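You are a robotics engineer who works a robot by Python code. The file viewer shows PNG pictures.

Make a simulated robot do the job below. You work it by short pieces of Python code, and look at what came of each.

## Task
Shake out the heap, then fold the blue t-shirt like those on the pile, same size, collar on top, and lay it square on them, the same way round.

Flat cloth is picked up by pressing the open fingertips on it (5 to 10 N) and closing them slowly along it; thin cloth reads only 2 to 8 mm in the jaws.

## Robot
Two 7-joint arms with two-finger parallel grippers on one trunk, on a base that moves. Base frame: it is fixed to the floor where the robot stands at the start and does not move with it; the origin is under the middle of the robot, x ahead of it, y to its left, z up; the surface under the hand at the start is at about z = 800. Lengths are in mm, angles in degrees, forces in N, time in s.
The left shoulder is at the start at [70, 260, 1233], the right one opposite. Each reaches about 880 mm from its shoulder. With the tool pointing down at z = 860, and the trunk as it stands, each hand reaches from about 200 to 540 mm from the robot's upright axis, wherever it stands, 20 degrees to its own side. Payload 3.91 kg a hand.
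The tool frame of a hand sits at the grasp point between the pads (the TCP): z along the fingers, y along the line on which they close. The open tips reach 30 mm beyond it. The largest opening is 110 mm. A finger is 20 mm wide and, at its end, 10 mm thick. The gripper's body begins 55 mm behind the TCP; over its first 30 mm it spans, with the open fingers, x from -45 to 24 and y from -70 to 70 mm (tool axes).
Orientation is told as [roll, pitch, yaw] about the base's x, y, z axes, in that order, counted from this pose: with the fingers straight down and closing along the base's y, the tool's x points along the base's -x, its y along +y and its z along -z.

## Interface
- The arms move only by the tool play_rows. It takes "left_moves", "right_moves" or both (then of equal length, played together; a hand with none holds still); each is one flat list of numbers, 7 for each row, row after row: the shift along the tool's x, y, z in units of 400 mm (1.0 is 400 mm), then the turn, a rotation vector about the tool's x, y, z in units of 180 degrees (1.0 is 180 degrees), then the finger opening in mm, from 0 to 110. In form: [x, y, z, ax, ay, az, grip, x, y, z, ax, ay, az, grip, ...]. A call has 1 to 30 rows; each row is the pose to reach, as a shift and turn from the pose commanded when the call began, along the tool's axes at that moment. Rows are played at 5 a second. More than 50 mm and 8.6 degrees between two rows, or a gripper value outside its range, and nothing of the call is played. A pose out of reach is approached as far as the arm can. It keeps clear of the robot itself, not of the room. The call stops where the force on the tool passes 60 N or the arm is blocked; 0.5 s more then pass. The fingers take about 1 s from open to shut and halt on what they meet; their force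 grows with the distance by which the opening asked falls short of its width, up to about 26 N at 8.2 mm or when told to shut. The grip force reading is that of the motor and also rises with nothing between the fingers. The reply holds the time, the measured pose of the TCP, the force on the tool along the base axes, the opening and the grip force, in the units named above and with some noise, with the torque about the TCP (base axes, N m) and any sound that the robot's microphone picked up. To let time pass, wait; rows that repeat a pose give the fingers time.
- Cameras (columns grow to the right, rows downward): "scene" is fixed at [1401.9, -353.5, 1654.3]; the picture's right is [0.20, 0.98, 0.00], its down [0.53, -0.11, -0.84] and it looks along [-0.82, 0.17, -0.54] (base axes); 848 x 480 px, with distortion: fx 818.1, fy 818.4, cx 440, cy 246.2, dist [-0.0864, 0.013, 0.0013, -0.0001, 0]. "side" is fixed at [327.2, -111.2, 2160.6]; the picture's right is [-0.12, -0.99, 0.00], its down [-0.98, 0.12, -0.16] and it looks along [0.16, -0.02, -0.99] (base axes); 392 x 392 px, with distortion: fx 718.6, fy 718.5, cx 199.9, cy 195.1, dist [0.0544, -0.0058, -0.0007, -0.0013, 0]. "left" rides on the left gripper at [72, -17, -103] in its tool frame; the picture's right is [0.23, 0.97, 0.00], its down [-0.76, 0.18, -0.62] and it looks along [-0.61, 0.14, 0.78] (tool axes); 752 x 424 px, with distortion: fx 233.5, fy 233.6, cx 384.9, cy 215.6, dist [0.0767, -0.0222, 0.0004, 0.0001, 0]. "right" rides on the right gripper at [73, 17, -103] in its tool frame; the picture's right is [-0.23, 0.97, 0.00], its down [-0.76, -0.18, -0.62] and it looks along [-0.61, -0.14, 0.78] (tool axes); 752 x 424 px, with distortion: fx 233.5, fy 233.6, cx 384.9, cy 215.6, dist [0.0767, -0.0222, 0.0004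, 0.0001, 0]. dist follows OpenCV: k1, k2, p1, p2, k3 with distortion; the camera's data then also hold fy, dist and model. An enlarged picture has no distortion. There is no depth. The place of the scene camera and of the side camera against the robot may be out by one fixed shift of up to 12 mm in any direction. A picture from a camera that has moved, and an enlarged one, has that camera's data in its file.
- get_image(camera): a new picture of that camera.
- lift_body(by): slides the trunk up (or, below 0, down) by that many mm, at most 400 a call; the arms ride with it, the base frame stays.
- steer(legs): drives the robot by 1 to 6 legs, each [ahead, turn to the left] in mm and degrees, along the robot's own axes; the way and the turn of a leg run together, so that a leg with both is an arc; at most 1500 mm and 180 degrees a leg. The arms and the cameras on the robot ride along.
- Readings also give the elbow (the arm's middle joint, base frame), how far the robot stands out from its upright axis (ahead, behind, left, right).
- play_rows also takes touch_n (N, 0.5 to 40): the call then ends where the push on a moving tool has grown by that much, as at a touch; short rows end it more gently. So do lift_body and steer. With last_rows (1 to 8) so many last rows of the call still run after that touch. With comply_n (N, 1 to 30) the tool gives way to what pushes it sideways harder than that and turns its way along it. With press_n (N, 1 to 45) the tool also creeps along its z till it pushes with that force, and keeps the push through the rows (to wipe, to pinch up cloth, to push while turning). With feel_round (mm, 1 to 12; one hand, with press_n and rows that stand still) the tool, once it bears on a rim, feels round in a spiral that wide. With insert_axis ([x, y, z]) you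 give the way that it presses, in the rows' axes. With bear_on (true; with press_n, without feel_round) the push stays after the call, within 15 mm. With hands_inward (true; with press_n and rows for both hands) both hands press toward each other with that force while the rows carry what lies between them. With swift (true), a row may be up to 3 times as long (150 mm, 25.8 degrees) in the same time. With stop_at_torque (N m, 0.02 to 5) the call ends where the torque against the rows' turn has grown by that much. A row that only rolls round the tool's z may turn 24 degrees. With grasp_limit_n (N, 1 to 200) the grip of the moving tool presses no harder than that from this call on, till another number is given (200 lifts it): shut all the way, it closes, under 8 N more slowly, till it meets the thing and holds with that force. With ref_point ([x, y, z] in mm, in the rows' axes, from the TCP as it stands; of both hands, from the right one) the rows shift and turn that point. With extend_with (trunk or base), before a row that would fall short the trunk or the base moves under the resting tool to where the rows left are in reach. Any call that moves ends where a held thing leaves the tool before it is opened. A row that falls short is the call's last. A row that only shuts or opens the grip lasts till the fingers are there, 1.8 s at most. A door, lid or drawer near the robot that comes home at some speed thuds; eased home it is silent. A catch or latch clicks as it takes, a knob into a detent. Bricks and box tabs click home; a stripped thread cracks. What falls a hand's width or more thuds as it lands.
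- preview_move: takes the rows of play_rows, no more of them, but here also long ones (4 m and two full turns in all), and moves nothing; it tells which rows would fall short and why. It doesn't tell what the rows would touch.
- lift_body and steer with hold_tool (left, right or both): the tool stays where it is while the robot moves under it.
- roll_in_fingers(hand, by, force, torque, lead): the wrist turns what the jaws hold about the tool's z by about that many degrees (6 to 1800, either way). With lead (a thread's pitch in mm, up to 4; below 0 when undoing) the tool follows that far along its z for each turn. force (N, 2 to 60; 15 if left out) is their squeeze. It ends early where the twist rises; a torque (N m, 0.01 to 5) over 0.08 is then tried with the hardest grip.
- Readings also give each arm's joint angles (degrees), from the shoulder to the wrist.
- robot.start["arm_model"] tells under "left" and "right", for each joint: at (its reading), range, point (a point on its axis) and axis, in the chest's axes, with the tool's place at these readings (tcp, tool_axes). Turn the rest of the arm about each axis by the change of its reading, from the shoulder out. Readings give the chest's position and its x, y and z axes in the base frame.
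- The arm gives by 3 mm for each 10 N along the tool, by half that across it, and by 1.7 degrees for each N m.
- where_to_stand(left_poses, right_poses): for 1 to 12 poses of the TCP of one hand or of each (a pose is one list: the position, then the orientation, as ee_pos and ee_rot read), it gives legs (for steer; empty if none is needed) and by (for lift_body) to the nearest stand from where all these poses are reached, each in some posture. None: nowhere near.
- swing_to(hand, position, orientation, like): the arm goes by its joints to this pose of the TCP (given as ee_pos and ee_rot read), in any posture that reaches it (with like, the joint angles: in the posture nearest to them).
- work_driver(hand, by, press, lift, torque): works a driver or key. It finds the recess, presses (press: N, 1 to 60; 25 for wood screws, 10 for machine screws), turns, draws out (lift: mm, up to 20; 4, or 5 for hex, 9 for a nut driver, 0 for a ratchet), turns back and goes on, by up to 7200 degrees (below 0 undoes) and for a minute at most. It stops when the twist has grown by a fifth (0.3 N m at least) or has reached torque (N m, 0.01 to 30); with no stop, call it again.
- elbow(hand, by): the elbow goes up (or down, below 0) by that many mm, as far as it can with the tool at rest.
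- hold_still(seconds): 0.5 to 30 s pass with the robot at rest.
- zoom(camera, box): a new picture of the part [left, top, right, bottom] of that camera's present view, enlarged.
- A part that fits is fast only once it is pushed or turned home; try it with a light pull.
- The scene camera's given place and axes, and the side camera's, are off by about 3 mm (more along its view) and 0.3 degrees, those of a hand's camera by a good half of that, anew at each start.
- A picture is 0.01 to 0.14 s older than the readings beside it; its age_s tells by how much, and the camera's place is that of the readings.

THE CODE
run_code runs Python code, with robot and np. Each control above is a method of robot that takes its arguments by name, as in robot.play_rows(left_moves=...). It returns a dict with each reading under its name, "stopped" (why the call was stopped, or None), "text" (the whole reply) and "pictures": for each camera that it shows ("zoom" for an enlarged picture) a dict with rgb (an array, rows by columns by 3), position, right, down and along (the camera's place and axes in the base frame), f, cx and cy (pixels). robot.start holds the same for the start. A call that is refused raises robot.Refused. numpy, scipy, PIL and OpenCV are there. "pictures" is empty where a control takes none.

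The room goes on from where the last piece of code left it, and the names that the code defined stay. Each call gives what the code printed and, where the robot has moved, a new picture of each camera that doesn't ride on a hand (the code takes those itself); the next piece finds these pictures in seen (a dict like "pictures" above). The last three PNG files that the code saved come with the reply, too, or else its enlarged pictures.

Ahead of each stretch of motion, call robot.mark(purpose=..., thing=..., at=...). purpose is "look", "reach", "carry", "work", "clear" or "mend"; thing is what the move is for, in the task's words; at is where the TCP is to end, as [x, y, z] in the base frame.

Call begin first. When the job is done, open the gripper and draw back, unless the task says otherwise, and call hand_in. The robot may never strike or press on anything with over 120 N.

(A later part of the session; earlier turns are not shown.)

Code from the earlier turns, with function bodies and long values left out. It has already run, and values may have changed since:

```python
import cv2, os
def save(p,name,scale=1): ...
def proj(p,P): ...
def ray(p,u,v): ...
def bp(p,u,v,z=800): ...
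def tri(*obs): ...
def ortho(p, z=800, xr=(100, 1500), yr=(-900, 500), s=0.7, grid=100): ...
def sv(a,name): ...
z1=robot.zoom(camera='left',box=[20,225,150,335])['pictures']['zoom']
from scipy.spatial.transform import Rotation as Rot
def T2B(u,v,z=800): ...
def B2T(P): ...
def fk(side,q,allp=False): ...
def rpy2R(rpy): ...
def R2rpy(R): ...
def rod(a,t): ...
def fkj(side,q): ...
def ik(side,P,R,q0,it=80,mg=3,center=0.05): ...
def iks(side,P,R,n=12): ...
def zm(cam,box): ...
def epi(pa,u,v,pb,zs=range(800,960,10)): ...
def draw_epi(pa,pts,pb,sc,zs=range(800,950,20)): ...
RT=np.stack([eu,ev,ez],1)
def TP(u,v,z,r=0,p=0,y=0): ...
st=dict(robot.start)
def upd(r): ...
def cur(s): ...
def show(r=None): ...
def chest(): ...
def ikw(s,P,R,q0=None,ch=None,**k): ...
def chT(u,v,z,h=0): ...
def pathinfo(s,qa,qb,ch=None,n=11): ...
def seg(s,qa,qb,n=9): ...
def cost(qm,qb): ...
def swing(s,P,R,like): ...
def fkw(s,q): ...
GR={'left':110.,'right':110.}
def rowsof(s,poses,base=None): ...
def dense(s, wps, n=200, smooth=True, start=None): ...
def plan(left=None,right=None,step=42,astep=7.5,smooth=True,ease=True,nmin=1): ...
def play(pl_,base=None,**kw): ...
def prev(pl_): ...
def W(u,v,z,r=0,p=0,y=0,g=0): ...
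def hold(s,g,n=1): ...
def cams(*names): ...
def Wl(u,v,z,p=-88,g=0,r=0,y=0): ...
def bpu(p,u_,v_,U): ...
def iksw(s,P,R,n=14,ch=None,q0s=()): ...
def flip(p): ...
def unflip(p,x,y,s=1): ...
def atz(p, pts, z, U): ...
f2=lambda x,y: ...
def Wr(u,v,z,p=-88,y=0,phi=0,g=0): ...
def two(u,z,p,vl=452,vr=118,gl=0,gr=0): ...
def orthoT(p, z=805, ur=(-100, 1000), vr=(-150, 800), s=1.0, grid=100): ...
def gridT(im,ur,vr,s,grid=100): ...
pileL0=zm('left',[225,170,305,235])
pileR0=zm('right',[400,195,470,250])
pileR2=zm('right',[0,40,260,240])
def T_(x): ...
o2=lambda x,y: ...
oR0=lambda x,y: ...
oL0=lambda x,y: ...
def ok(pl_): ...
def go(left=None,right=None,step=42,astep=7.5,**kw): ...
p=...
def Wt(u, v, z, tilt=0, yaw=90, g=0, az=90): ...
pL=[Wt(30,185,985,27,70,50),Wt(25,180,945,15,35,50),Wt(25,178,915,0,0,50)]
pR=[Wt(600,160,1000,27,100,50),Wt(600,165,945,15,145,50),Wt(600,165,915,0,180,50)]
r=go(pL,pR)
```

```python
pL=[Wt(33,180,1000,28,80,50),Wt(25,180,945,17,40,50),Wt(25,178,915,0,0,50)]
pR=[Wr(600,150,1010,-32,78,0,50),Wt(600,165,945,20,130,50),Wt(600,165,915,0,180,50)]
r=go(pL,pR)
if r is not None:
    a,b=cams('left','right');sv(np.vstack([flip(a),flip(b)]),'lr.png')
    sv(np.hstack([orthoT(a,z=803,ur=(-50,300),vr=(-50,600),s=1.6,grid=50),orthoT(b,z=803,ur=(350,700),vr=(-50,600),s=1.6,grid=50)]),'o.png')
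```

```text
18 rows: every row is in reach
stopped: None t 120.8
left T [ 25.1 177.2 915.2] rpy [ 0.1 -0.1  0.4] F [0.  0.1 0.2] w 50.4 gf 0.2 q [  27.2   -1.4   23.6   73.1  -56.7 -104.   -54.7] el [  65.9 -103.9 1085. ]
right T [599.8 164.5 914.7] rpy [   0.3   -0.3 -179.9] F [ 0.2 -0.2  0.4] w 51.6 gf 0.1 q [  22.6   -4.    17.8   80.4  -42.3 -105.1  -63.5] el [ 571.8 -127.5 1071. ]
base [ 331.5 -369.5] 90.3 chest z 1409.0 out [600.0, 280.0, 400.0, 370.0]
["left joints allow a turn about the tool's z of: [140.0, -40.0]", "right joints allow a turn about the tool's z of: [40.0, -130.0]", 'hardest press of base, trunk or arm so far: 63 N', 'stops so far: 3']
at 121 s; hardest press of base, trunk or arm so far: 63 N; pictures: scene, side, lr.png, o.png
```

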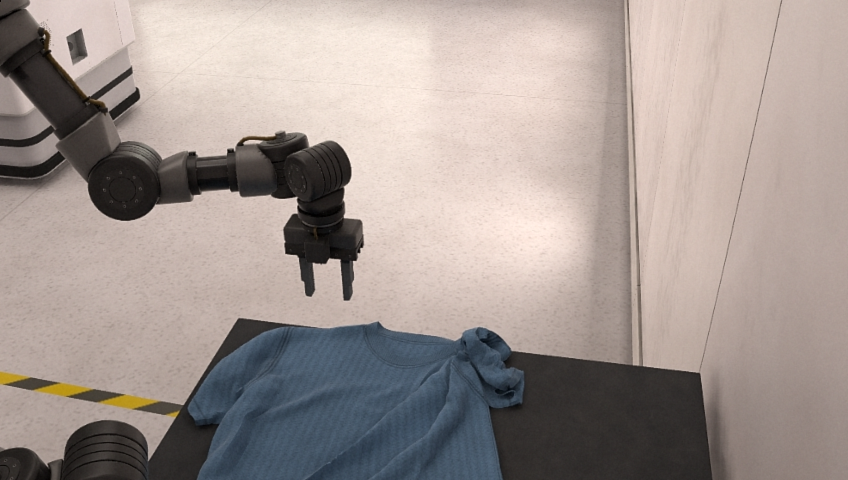

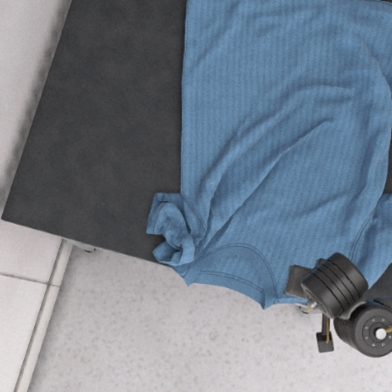

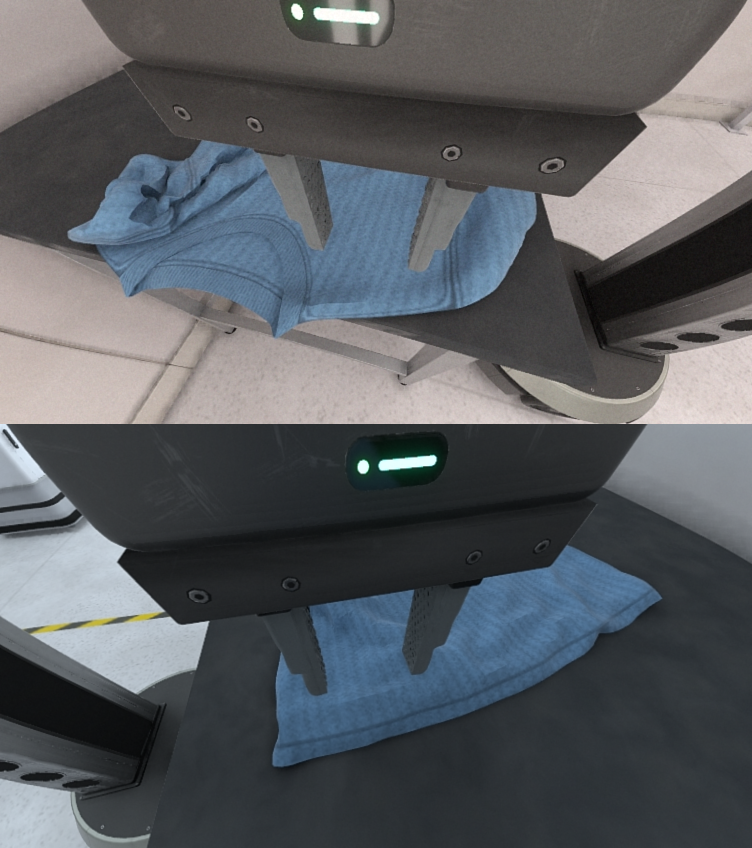

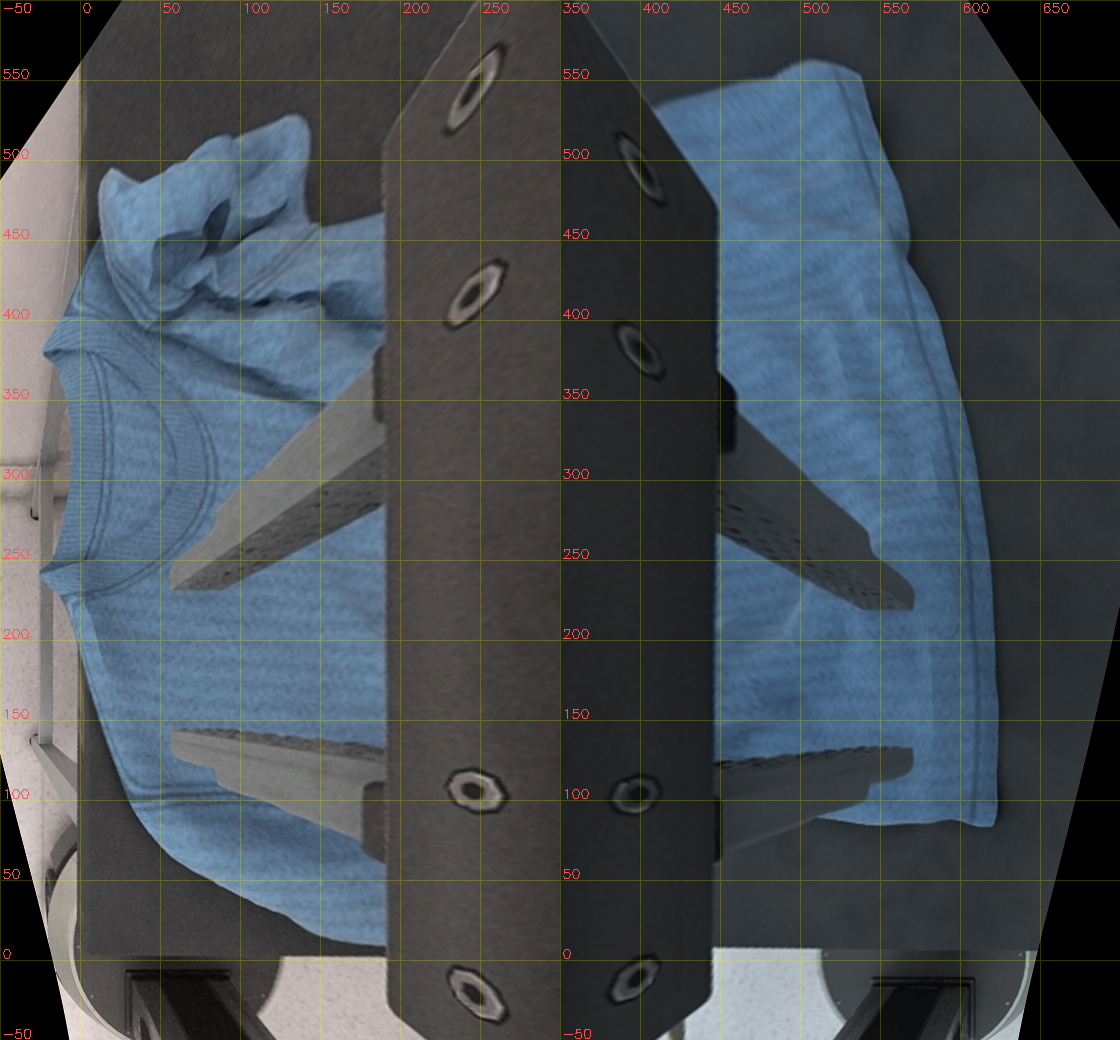

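```python
h1=zm('right',[330,60,500,200]);h2=zm('right',[80,130,330,270])
sv(cv2.resize(np.vstack([flip(h1),flip(h2)]),None,fx=1.6,fy=1.6,interpolation=cv2.INTER_CUBIC),'a.png')
h3=zm('scene',[170,310,400,480]);save(h3,'b.png',1.4)
```

```text
at 121 s; hardest press of base, trunk or arm so far: 63 N; pictures: a.png, b.png
```

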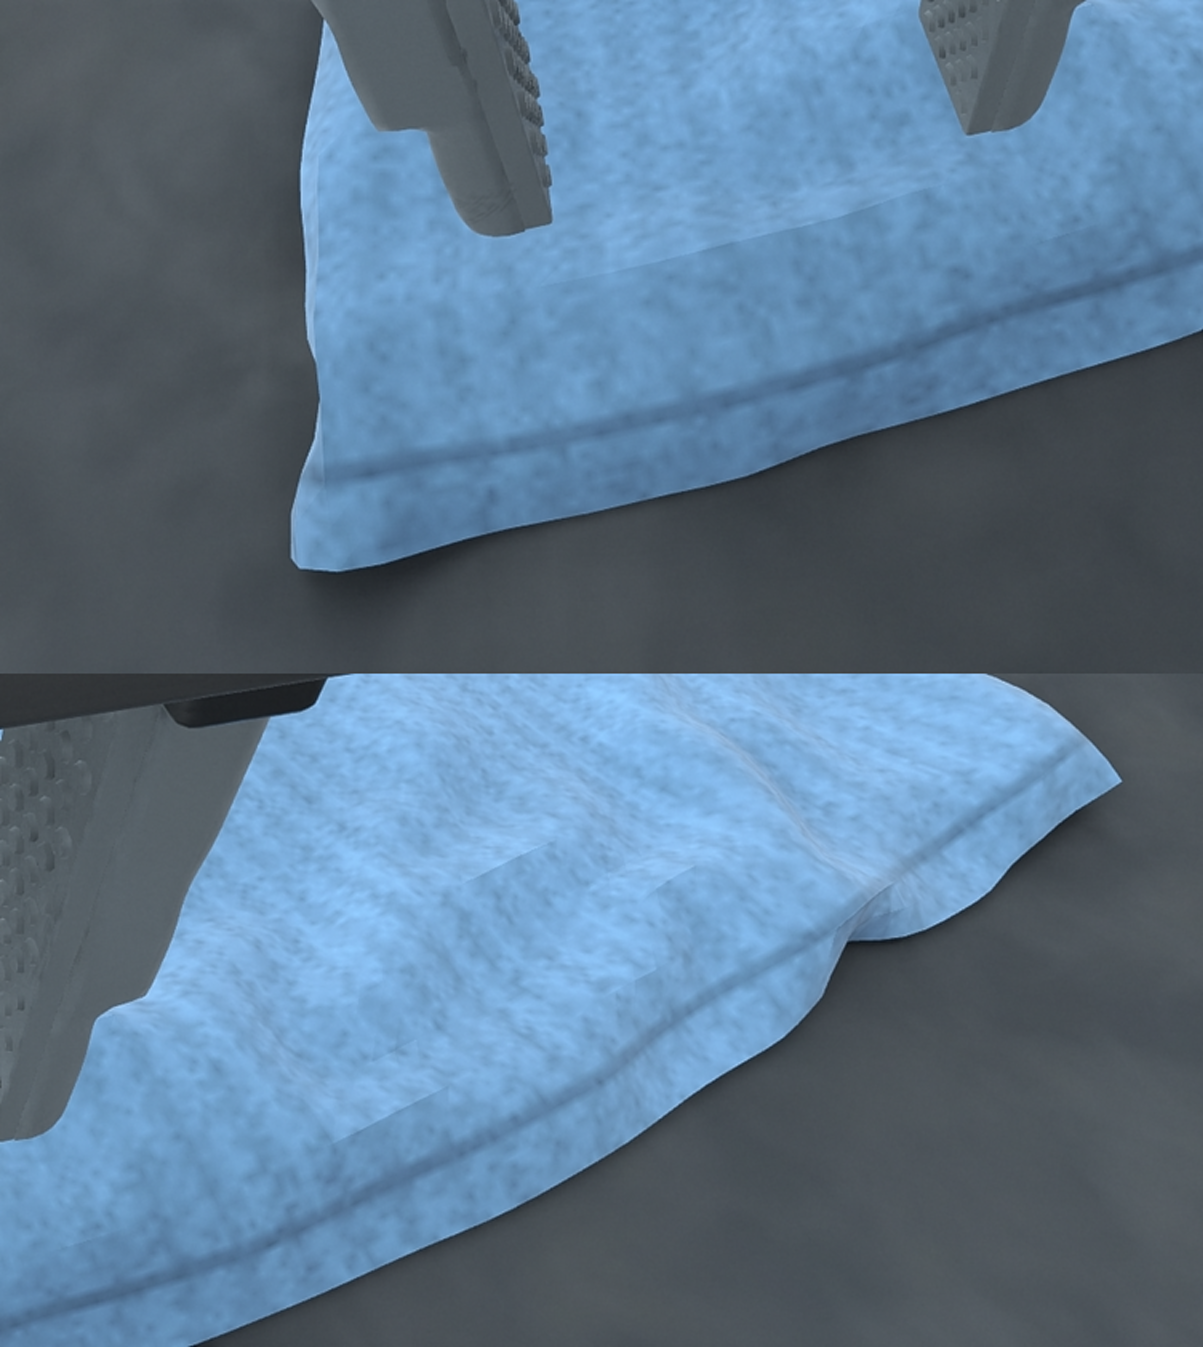

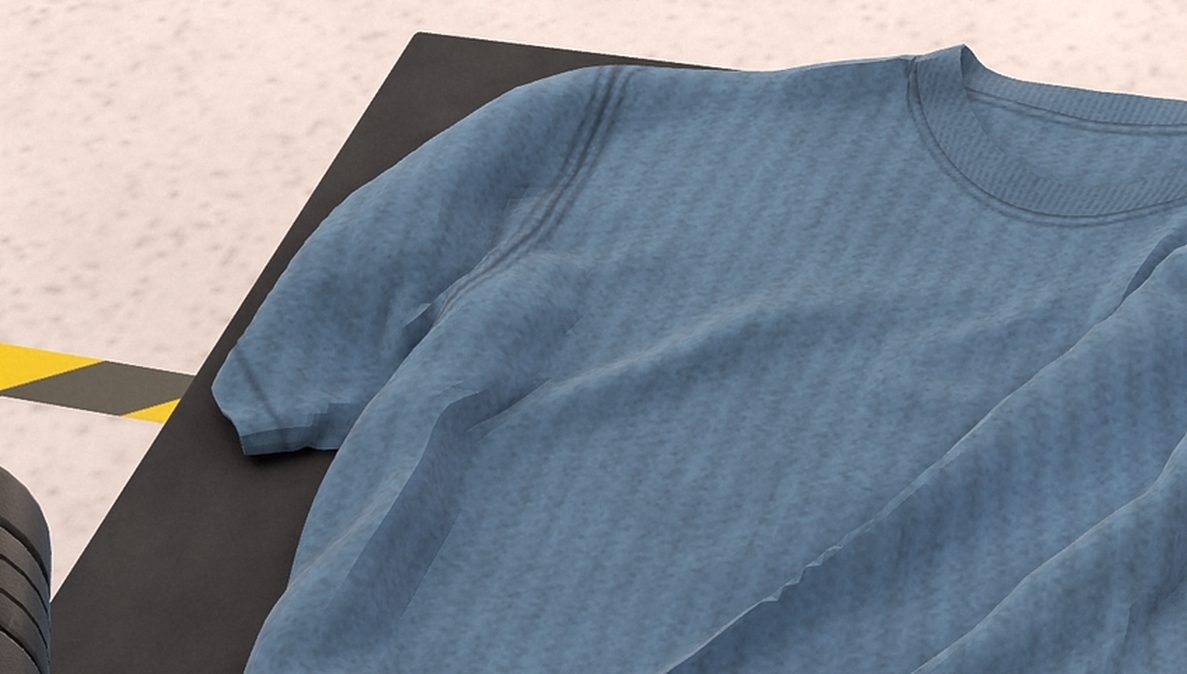

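```python
h4=zm('right',[200,70,490,290])
im=orthoT(h4,z=804,ur=(460,650),vr=(60,400),s=3,grid=0)
g=cv2.cvtColor(im,cv2.COLOR_RGB2GRAY).astype(np.float32);g=cv2.GaussianBlur(g,(0,0),3)
m=im[...,2].astype(int)-im[...,0]>35
lo,hi=np.percentile(g[m],[2,98]);e=np.clip((g-lo)/(hi-lo),0,1)*255
sv(np.hstack([gridT(im,(460,650),(60,400),3,20),np.dstack([e]*3)]),'o.png')
h5=zm('side',[230,0,392,162]);save(h5,'b.png',2.5)
```

```text
at 121 s; hardest press of base, trunk or arm so far: 63 N; pictures: o.png, b.png
```

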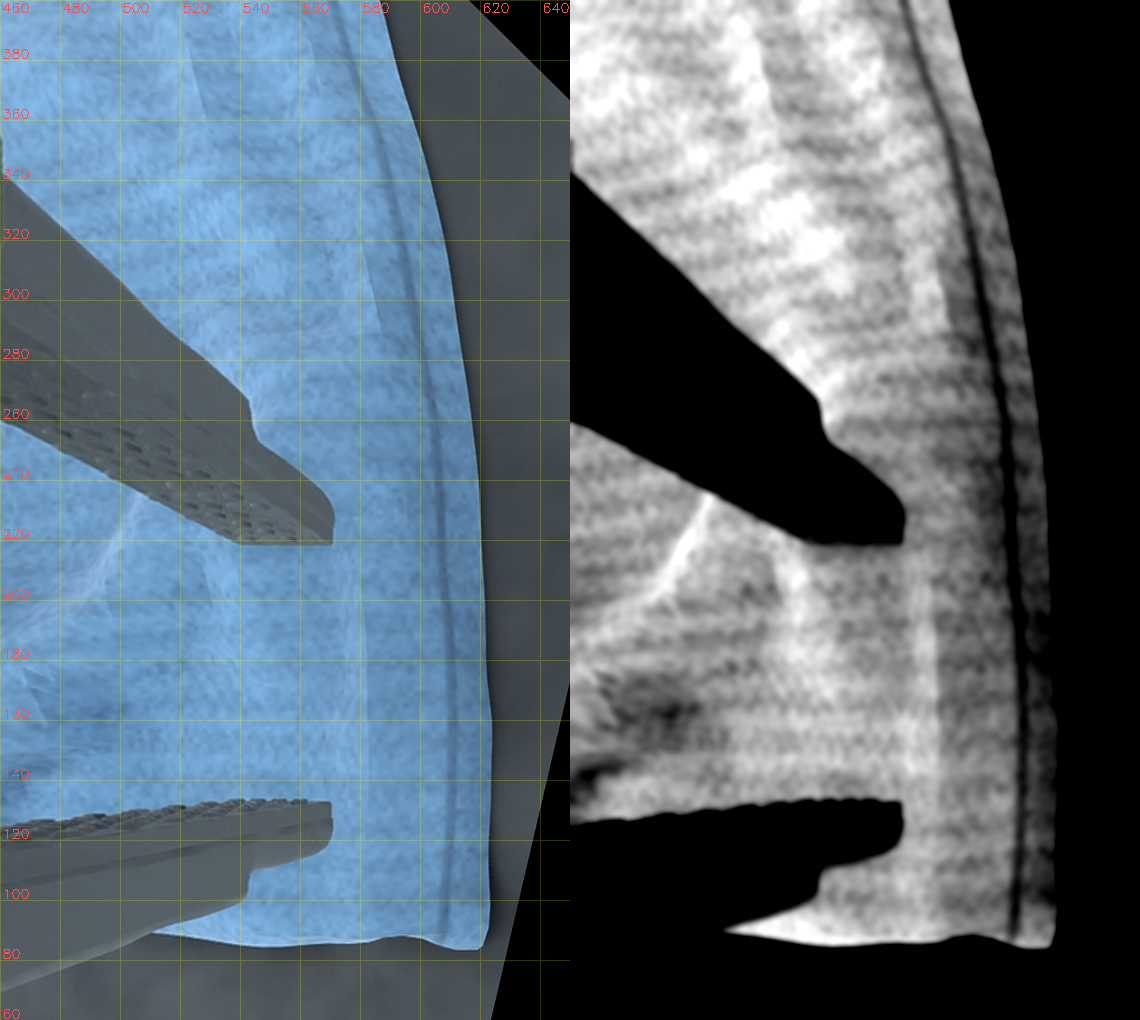

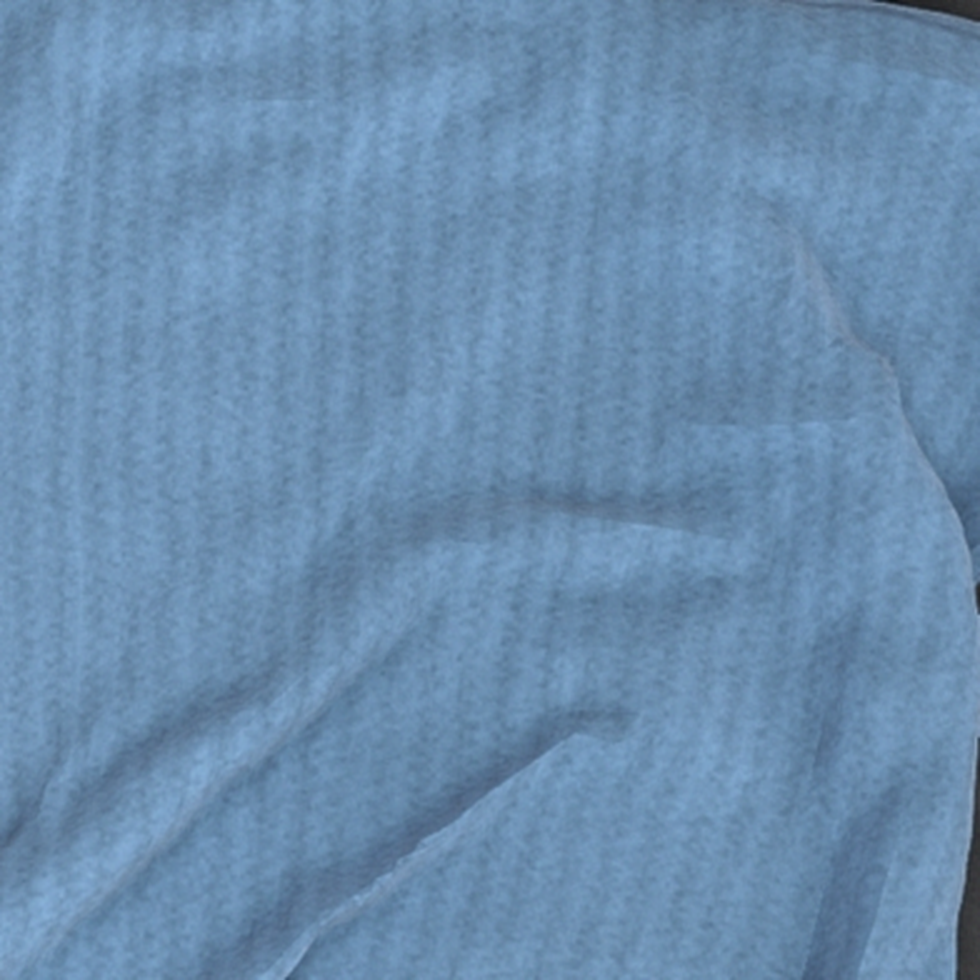

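```python
def pinch(sides,g0,N=7,pre=6,seq=None):
    seq=seq or [g0*f for f in(0.84,0.68,0.52,0.36,0.22,0.1,0,0,0)]
    gs=[g0]*pre+seq
    a={s+'_moves':[float(x) for g in gs for x in(0,0,0,0,0,0,g)] for s in sides}
    r=upd(robot.play_rows(**a,press_n=N))
    for s in sides:GR[s]=0
    show(r);return r
robot.mark(purpose='reach',thing='blue t-shirt: fold line at shoulder and hem',at=list(T2B(572,190,832)))
r=go([Wt(32,174,842,0,0,50)],[Wt(572,190,842,0,180,50)],step=35)
r=pinch(['left','right'],50,pre=7)
a=zm('left',[280,80,500,240]);b=zm('right',[280,80,500,240]);sv(np.vstack([flip(a),flip(b)]),'lr.png')
```

```text
4 rows: every row is in reach
stopped: None t 122.3
left T [ 31.8 173.8 842. ] rpy [-0.1  0.1 -0.1] F [-0.3  0.   0. ] w 50.4 gf 0.1 q [ 25.7   7.1   5.5  60.1 -48.5 -84.8 -50. ] el [  18.5 -112.3 1084. ]
right T [572.7 189.8 841.8] rpy [  0.   0. 180.] F [-0.7 -0.2  0.5] w 48.6 gf 0.1 q [ 26.4   3.    0.   59.8 -35.1 -85.4 -56.1] el [ 608.6 -103.9 1084. ]
base [ 331.5 -369.5] 90.3 chest z 1409.0 out [620.0, 280.0, 400.0, 350.0]
["left joints allow a turn about the tool's z of: [230.0, -360.0]", "right joints allow a turn about the tool's z of: [260.0, -230.0]", 'hardest press of base, trunk or arm so far: 63 N', 'stops so far: 3']
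stopped: None t 131.9
left T [ 32.4 174.  832.5] rpy [ 0.1  0.1 -0. ] F [-0.6 -0.7  6.6] w 5.6 gf 3.6 q [ 26.1   8.1   2.7  57.8 -46.5 -81.8 -50.1] el [  14.3 -109.7 1086. ]
right T [572.9 190.2 832.3] rpy [ -0.4   0.  180. ] F [-0.9 -0.9  6.7] w 6.2 gf 3.3 q [ 26.8   3.7  -1.8  57.3 -33.9 -82.5 -56. ] el [ 612.9 -101.1 1086. ]
base [ 331.5 -369.5] 90.3 chest z 1409.1 out [620.0, 280.0, 400.0, 350.0]
["left joints allow a turn about the tool's z of: [230.0, -360.0]", "right joints allow a turn about the tool's z of: [260.0, -230.0]", 'hardest press of base, trunk or arm so far: 63 N', 'stops so far: 3']
at 132 s; hardest press of base, trunk or arm so far: 63 N; pictures: scene, side, lr.png
```

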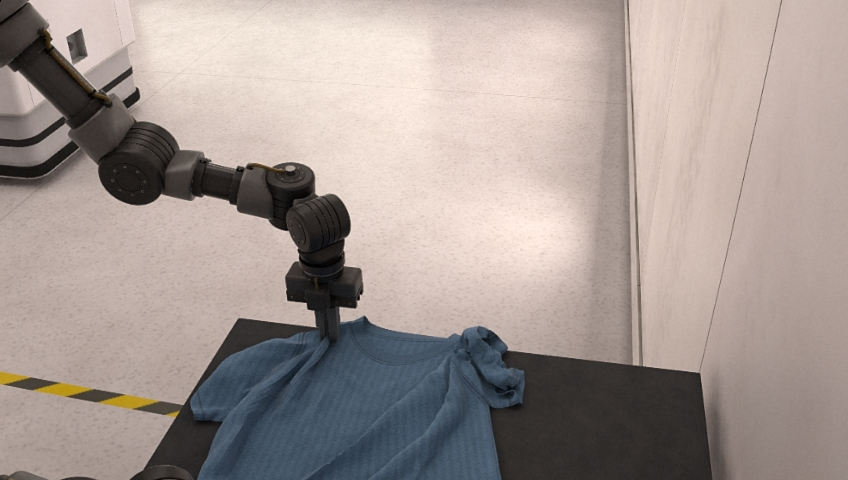

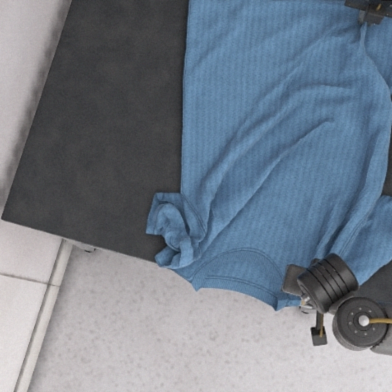

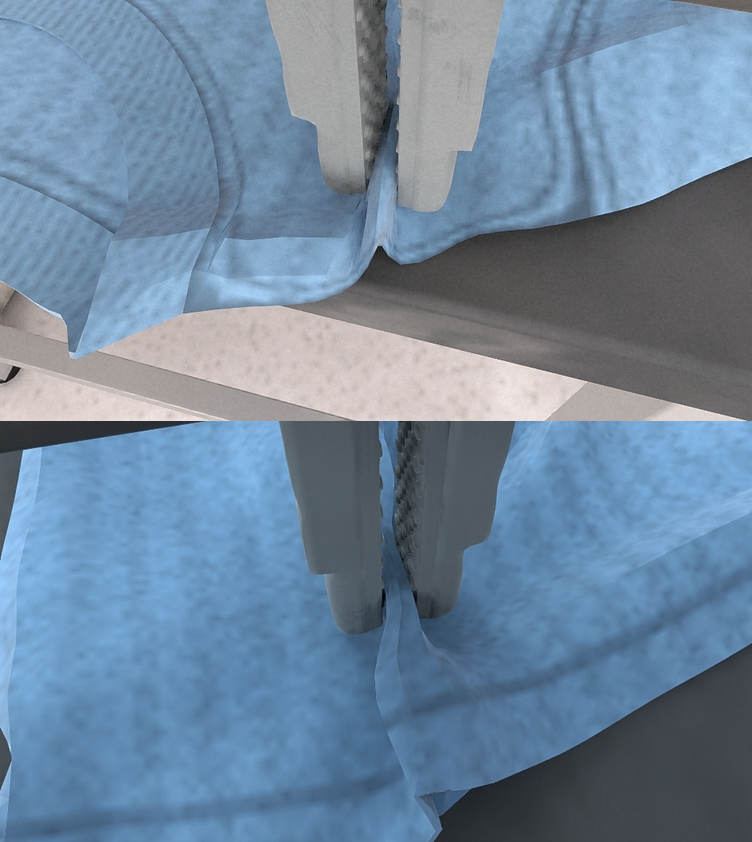

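```python
def pair(v,z,tilt,uL=82,uR=626,gl=0,gr=0,dv=0): return Wt(uL,v,z,tilt,0,gl),Wt(uR,v+dv,z,tilt,180,gr)
robot.mark(purpose='work',thing='blue t-shirt: turn it face down, folding the first side',at=list(T2B(626,540,850)))
L=[Wt(35,180,880,3,0,0),Wt(50,215,1040,28,0,0),pair(260,1250,58)[0],pair(290,1420,76)[0]]
Rr=[Wt(576,192,880,3,180,0),Wt(593,218,1040,28,180,0),pair(260,1250,58)[1],pair(290,1420,76)[1]]
r=go(L,Rr)
a,b=cams('left','right');sv(np.vstack([flip(a),flip(b)]),'lr.png')
```

```text
16 rows: every row is in reach
stopped: None t 135.7
left T [  82.5  292.3 1414.9] rpy [75.8 -0.2 -0.1] F [-0.3 -3.9 -0.6] w 5.3 gf 3.0 q [ 50.5  -8.5  16.7 116.3 -51.1 -89.8 -57.6] el [ 115.8    7.  1193. ]
right T [ 625.   293.2 1415.6] rpy [-75.8   0.1 180. ] F [-0.6 -0.1 -0.8] w 3.5 gf 25.9 q [ 51.9 -12.9  27.5 117.  -37.  -89.8 -83.2] el [ 518.4    9.5 1201. ]
base [ 331.5 -369.5] 90.3 chest z 1408.9 out [700.0, 280.0, 350.0, 400.0]
["left joints allow a turn about the tool's z of: [130.0, -300.0]", "right joints allow a turn about the tool's z of: [310.0, -110.0]", 'hardest press of base, trunk or arm so far: 63 N', 'stops so far: 3']
at 136 s; hardest press of base, trunk or arm so far: 63 N; pictures: scene, side, lr.png
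```

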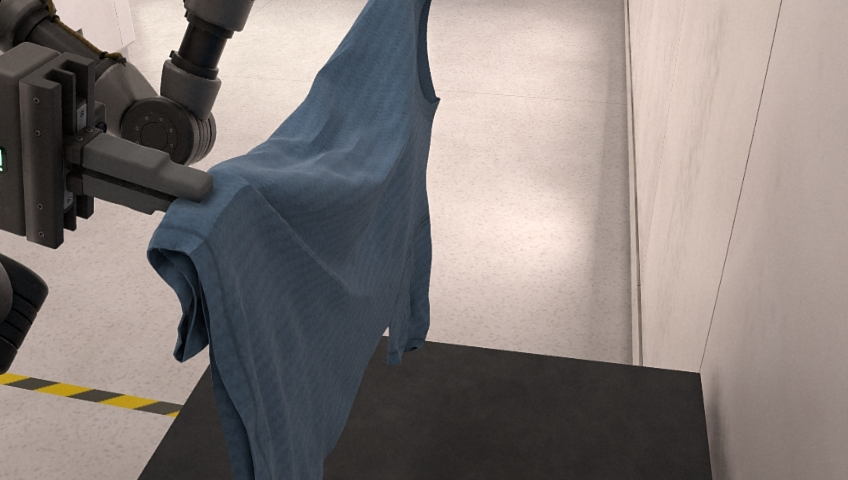

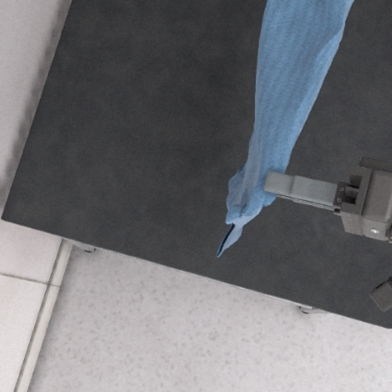

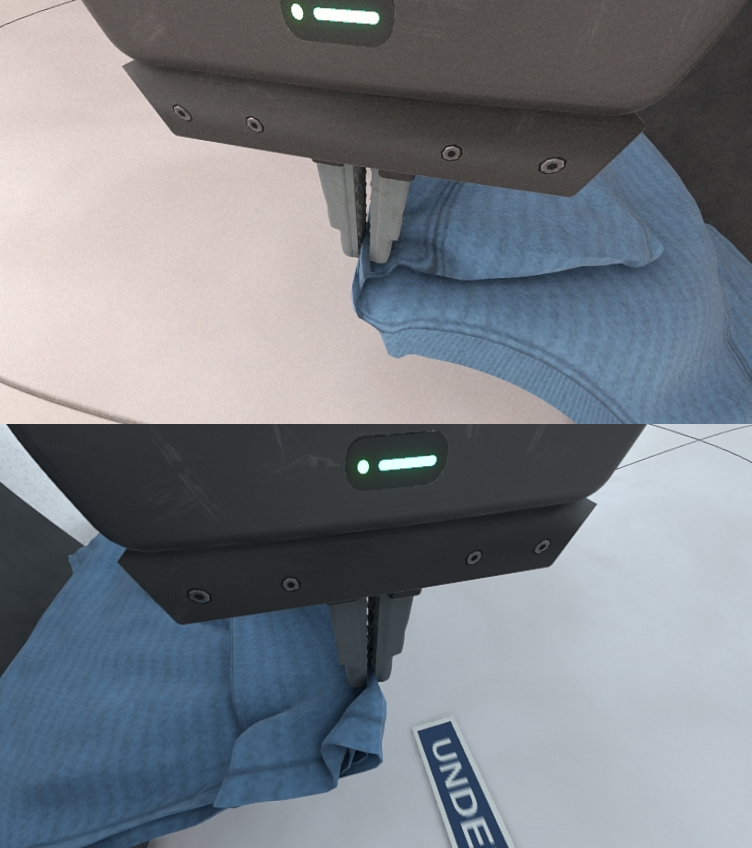

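```python
s1=zm('scene',[110,150,350,480]);s2=zm('right',[330,0,752,300]);s3=zm('left',[0,0,440,300])
save(s1,'a.png',1.7)
rot=lambda a,k:np.ascontiguousarray(np.rot90(a,k))
sv(cv2.resize(np.hstack([rot(s3['rgb'],1),rot(s2['rgb'],-1)]),None,fx=1.5,fy=1.5,interpolation=cv2.INTER_CUBIC),'b.png')
s4=zm('scene',[180,0,480,390]);save(s4,'c.png',1.5)
r=upd(robot.hold_still(seconds=0.6));show()
```

```text
left T [  82.6  292.9 1415.4] rpy [75.8 -0.2 -0.2] F [-0.6 -4.3 -1. ] w 5.3 gf 2.8 q [ 50.6  -8.5  16.8 116.2 -51.1 -89.8 -57.6] el [ 115.8    7.  1194. ]
right T [ 625.7  293.2 1415.4] rpy [-75.8   0.  180. ] F [-1.1  0.2 -0.5] w 3.5 gf 26.1 q [ 51.9 -13.   27.7 117.  -37.  -89.8 -83.3] el [ 517.1   10.  1201. ]
base [ 331.5 -369.5] 90.3 chest z 1408.9 out [700.0, 280.0, 350.0, 400.0]
at 138 s; hardest press of base, trunk or arm so far: 63 N; pictures: scene, side, a.png, b.png, c.png
```

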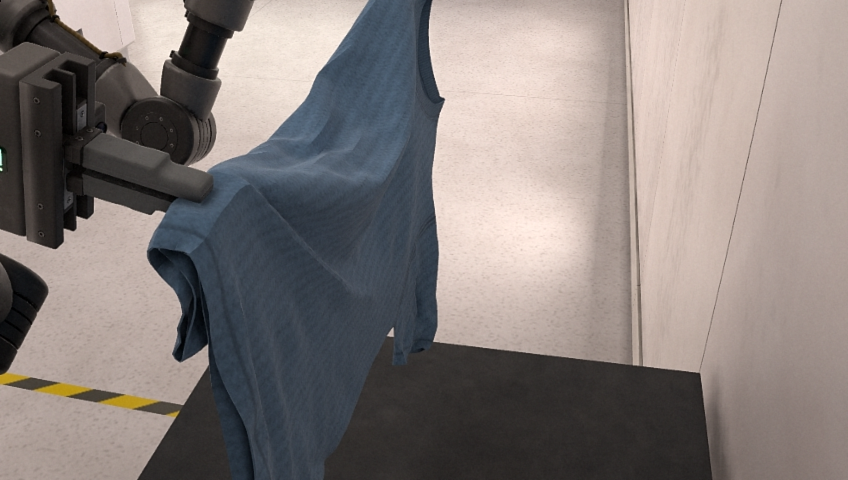

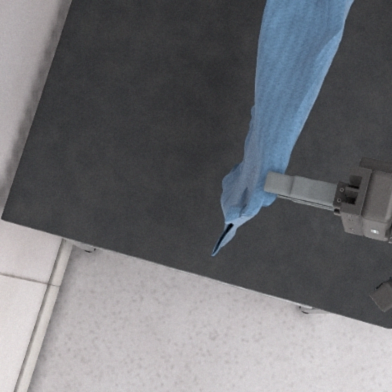

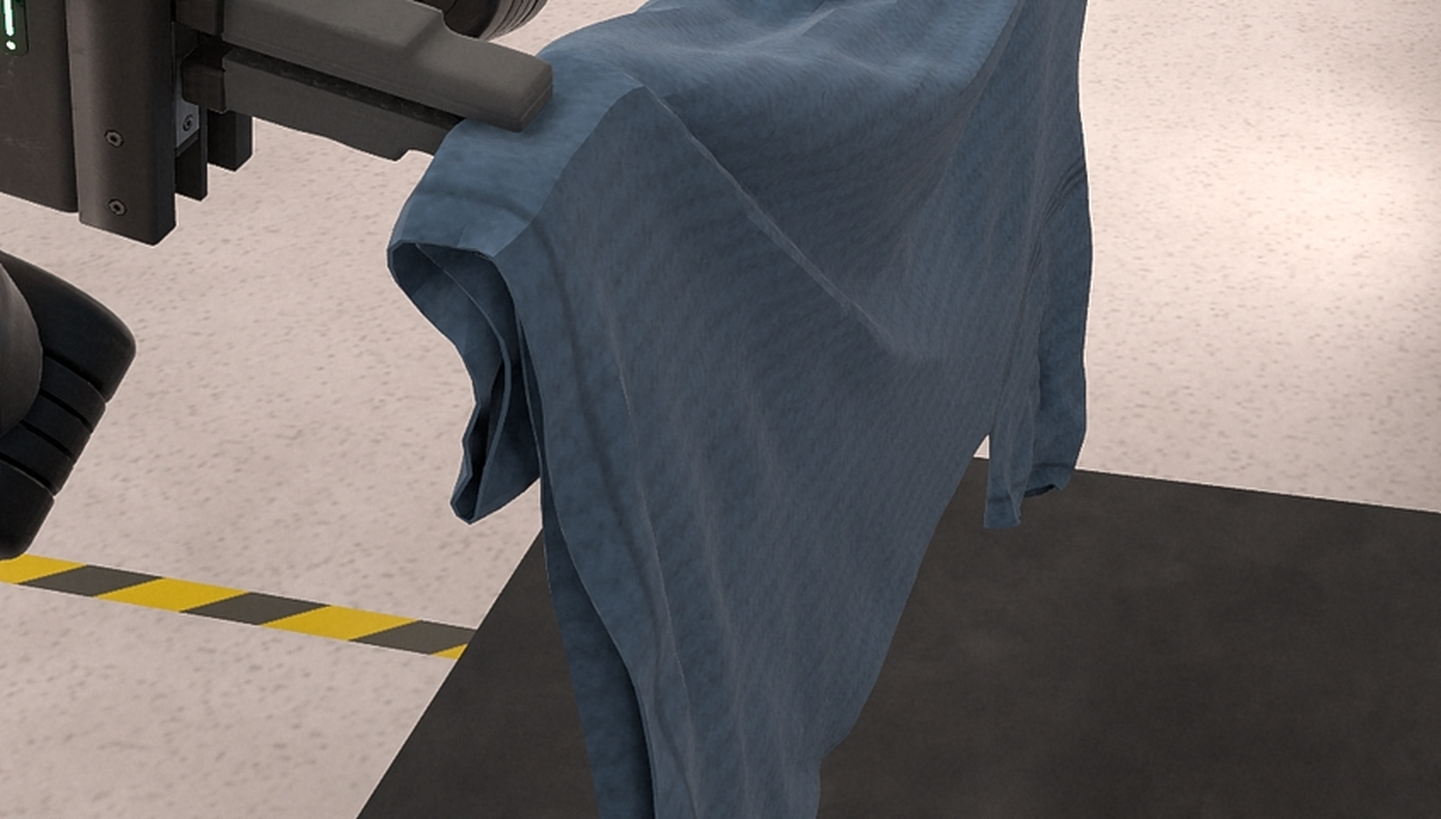

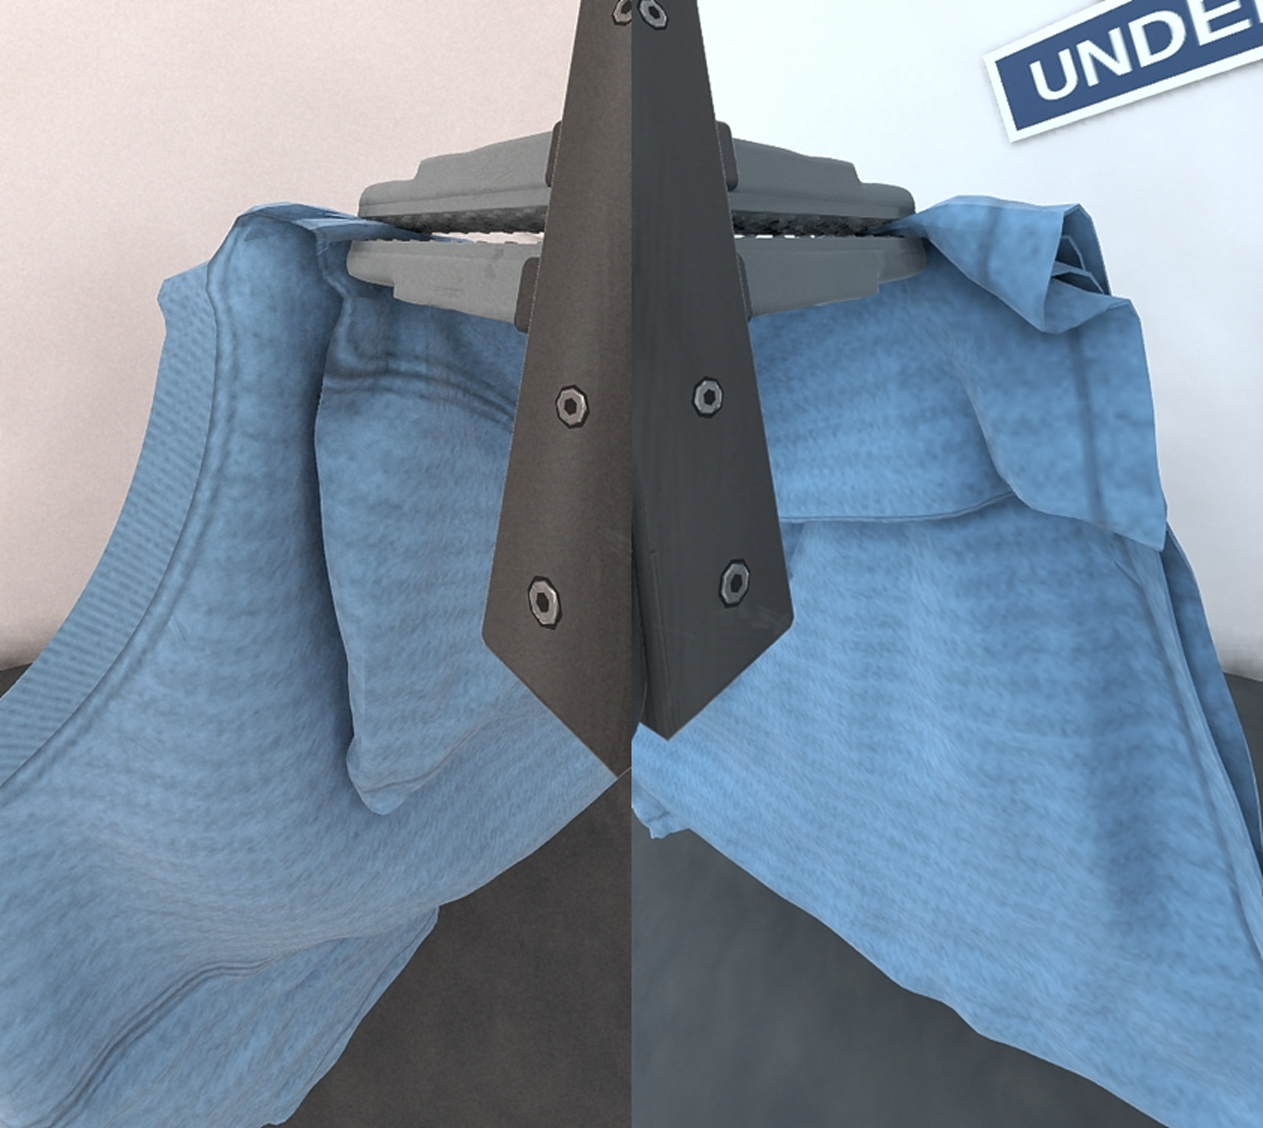

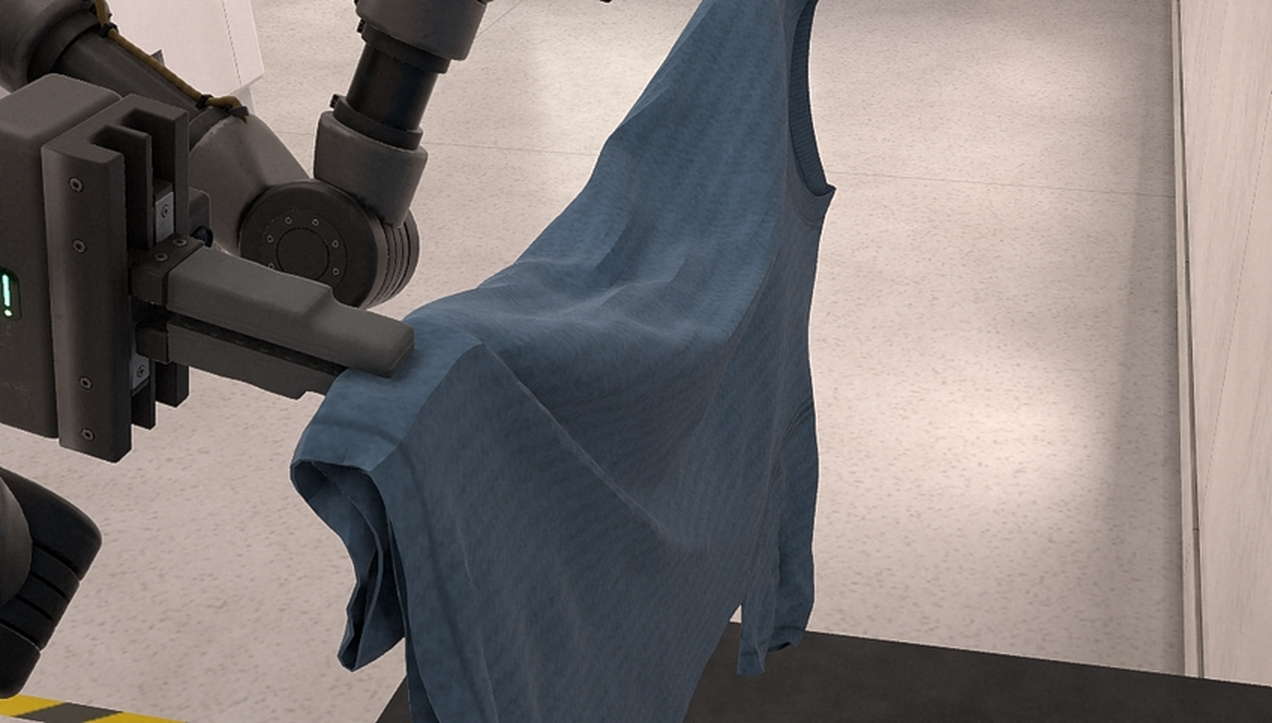

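```python
r=upd(robot.steer(legs=[[-385,0]]));show(r)
vb=B2T([*st['robot x, y, heading'][:2],0])[1];print(vb)
ub=B2T([*st['robot x, y, heading'][:2],0])[0]
uL,uR=81,629
a=pair(vb+668,1250,45,uL,uR);b=pair(vb+682,1085,14,uL,uR)
r=go([a[0],b[0]],[a[1],b[1]],step=40)
if r is not None and r['stopped'] is None:
    r=upd(robot.lift_body(by=-200));show(r)
a,b=cams('left','right');sv(np.vstack([flip(a),flip(b)]),'lr.png')
```

```text
stopped: None t 140.9
left T [  86.3  -84.3 1413.7] rpy [75.7 -0.2 -0.3] F [-0.1 -4.1 -1. ] w 5.3 gf 3.1 q [ 50.6  -8.5  16.8 116.2 -51.1 -89.8 -57.6] el [ 117.8 -373.1 1194. ]
right T [ 629.3  -85.7 1413.8] rpy [-75.7   0.  179.8] F [-1.1  0.4 -0.3] w 3.5 gf 26.3 q [ 51.9 -13.   27.7 117.  -37.  -89.8 -83.3] el [ 519.8 -371.9 1201. ]
base [ 331.6 -750.9] 89.8 chest z 1408.9 out [700.0, 280.0, 350.0, 400.0]
['hardest press of base, trunk or arm so far: 63 N', 'stops so far: 3']
-750.9096432966804
10 rows: every row is in reach
stopped: None t 143.7
left T [  81.1  -71.7 1086.1] rpy [14.3 -0.3 -0. ] F [ 0.2 -0.9 -0.9] w 3.8 gf 25.9 q [  45.    -3.9   14.7   72.3  -42.6 -105.5  -59.3] el [  89.3 -393.3 1163. ]
right T [ 629.3  -71.8 1086.2] rpy [-14.2   0.3 179.9] F [-0.6 -0.4 -0.5] w 3.2 gf 25.9 q [  44.    -0.3   15.2   73.9  -32.9 -105.   -70.9] el [ 596.8 -396.8 1158. ]
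base [ 331.6 -750.9] 89.8 chest z 1408.9 out [720.0, 280.0, 350.0, 400.0]
["left joints allow a turn about the tool's z of: [140.0, -30.0]", "right joints allow a turn about the tool's z of: [50.0, -140.0]", 'hardest press of base, trunk or arm so far: 63 N', 'stops so far: 3']
stopped: None t 146.8
left T [ 81.2 -71.8 887. ] rpy [14.3  0.2 -0. ] F [ 0.3 -0.5 -1.1] w 3.8 gf 26.0 q [  45.4   -4.    15.1   71.8  -45.4 -105.9  -57. ] el [  88.9 -392.3  964. ]
right T [629.2 -71.8 887.4] rpy [-14.3   0.3 179.9] F [-0.3  0.4 -0.5] w 3.2 gf 25.8 q [  44.4   -0.5   16.1   73.8  -35.  -105.3  -69.6] el [ 596.1 -395.   959. ]
base [ 331.6 -750.9] 89.8 chest z 1208.2 out [720.0, 280.0, 350.0, 400.0]
['hardest press of base, trunk or arm so far: 63 N', 'stops so far: 3']
at 147 s; hardest press of base, trunk or arm so far: 63 N; pictures: scene, side, lr.png
```

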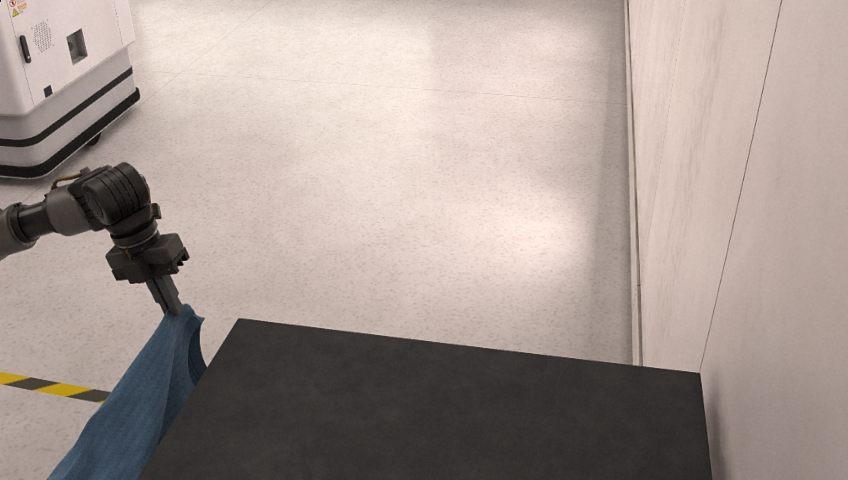

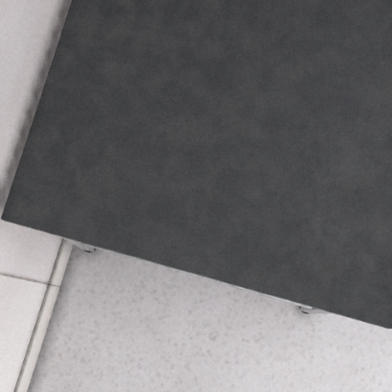

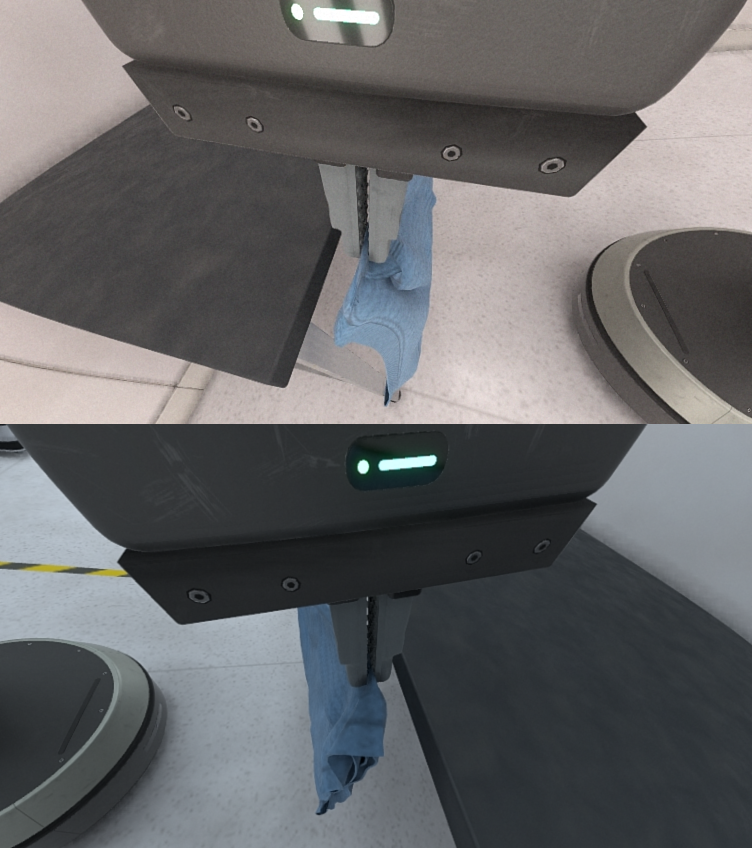

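```python
r=upd(robot.steer(legs=[[565,0]]));show(r)
a,b,c=cams('left','right','side');sv(np.vstack([flip(a),flip(b)]),'lr.png')
sv(orthoT(c,ur=(-50,700),vr=(-50,750),s=1.2),'o.png')
```

```text
stopped: None t 150.8
left T [ 82.  496.2 887.6] rpy [14.1  0.1 -0.2] F [ 0.  -1.1 -0.6] w 3.8 gf 26.4 q [  45.5   -4.    15.4   71.7  -45.4 -106.1  -57.2] el [ 89.8 177.8 965. ]
right T [630.8 495.  887.6] rpy [-14.1  -0.1 179.7] F [-0.8 -0.3  0. ] w 3.2 gf 26.3 q [  44.5   -0.7   16.5   73.5  -35.  -105.5  -69.8] el [596.8 172.9 959. ]
base [ 329.9 -182.1] 90.2 chest z 1208.2 out [720.0, 280.0, 350.0, 400.0]
['hardest press of base, trunk or arm so far: 63 N', 'stops so far: 3']
at 151 s; hardest press of base, trunk or arm so far: 63 N; pictures: scene, side, lr.png, o.png
```

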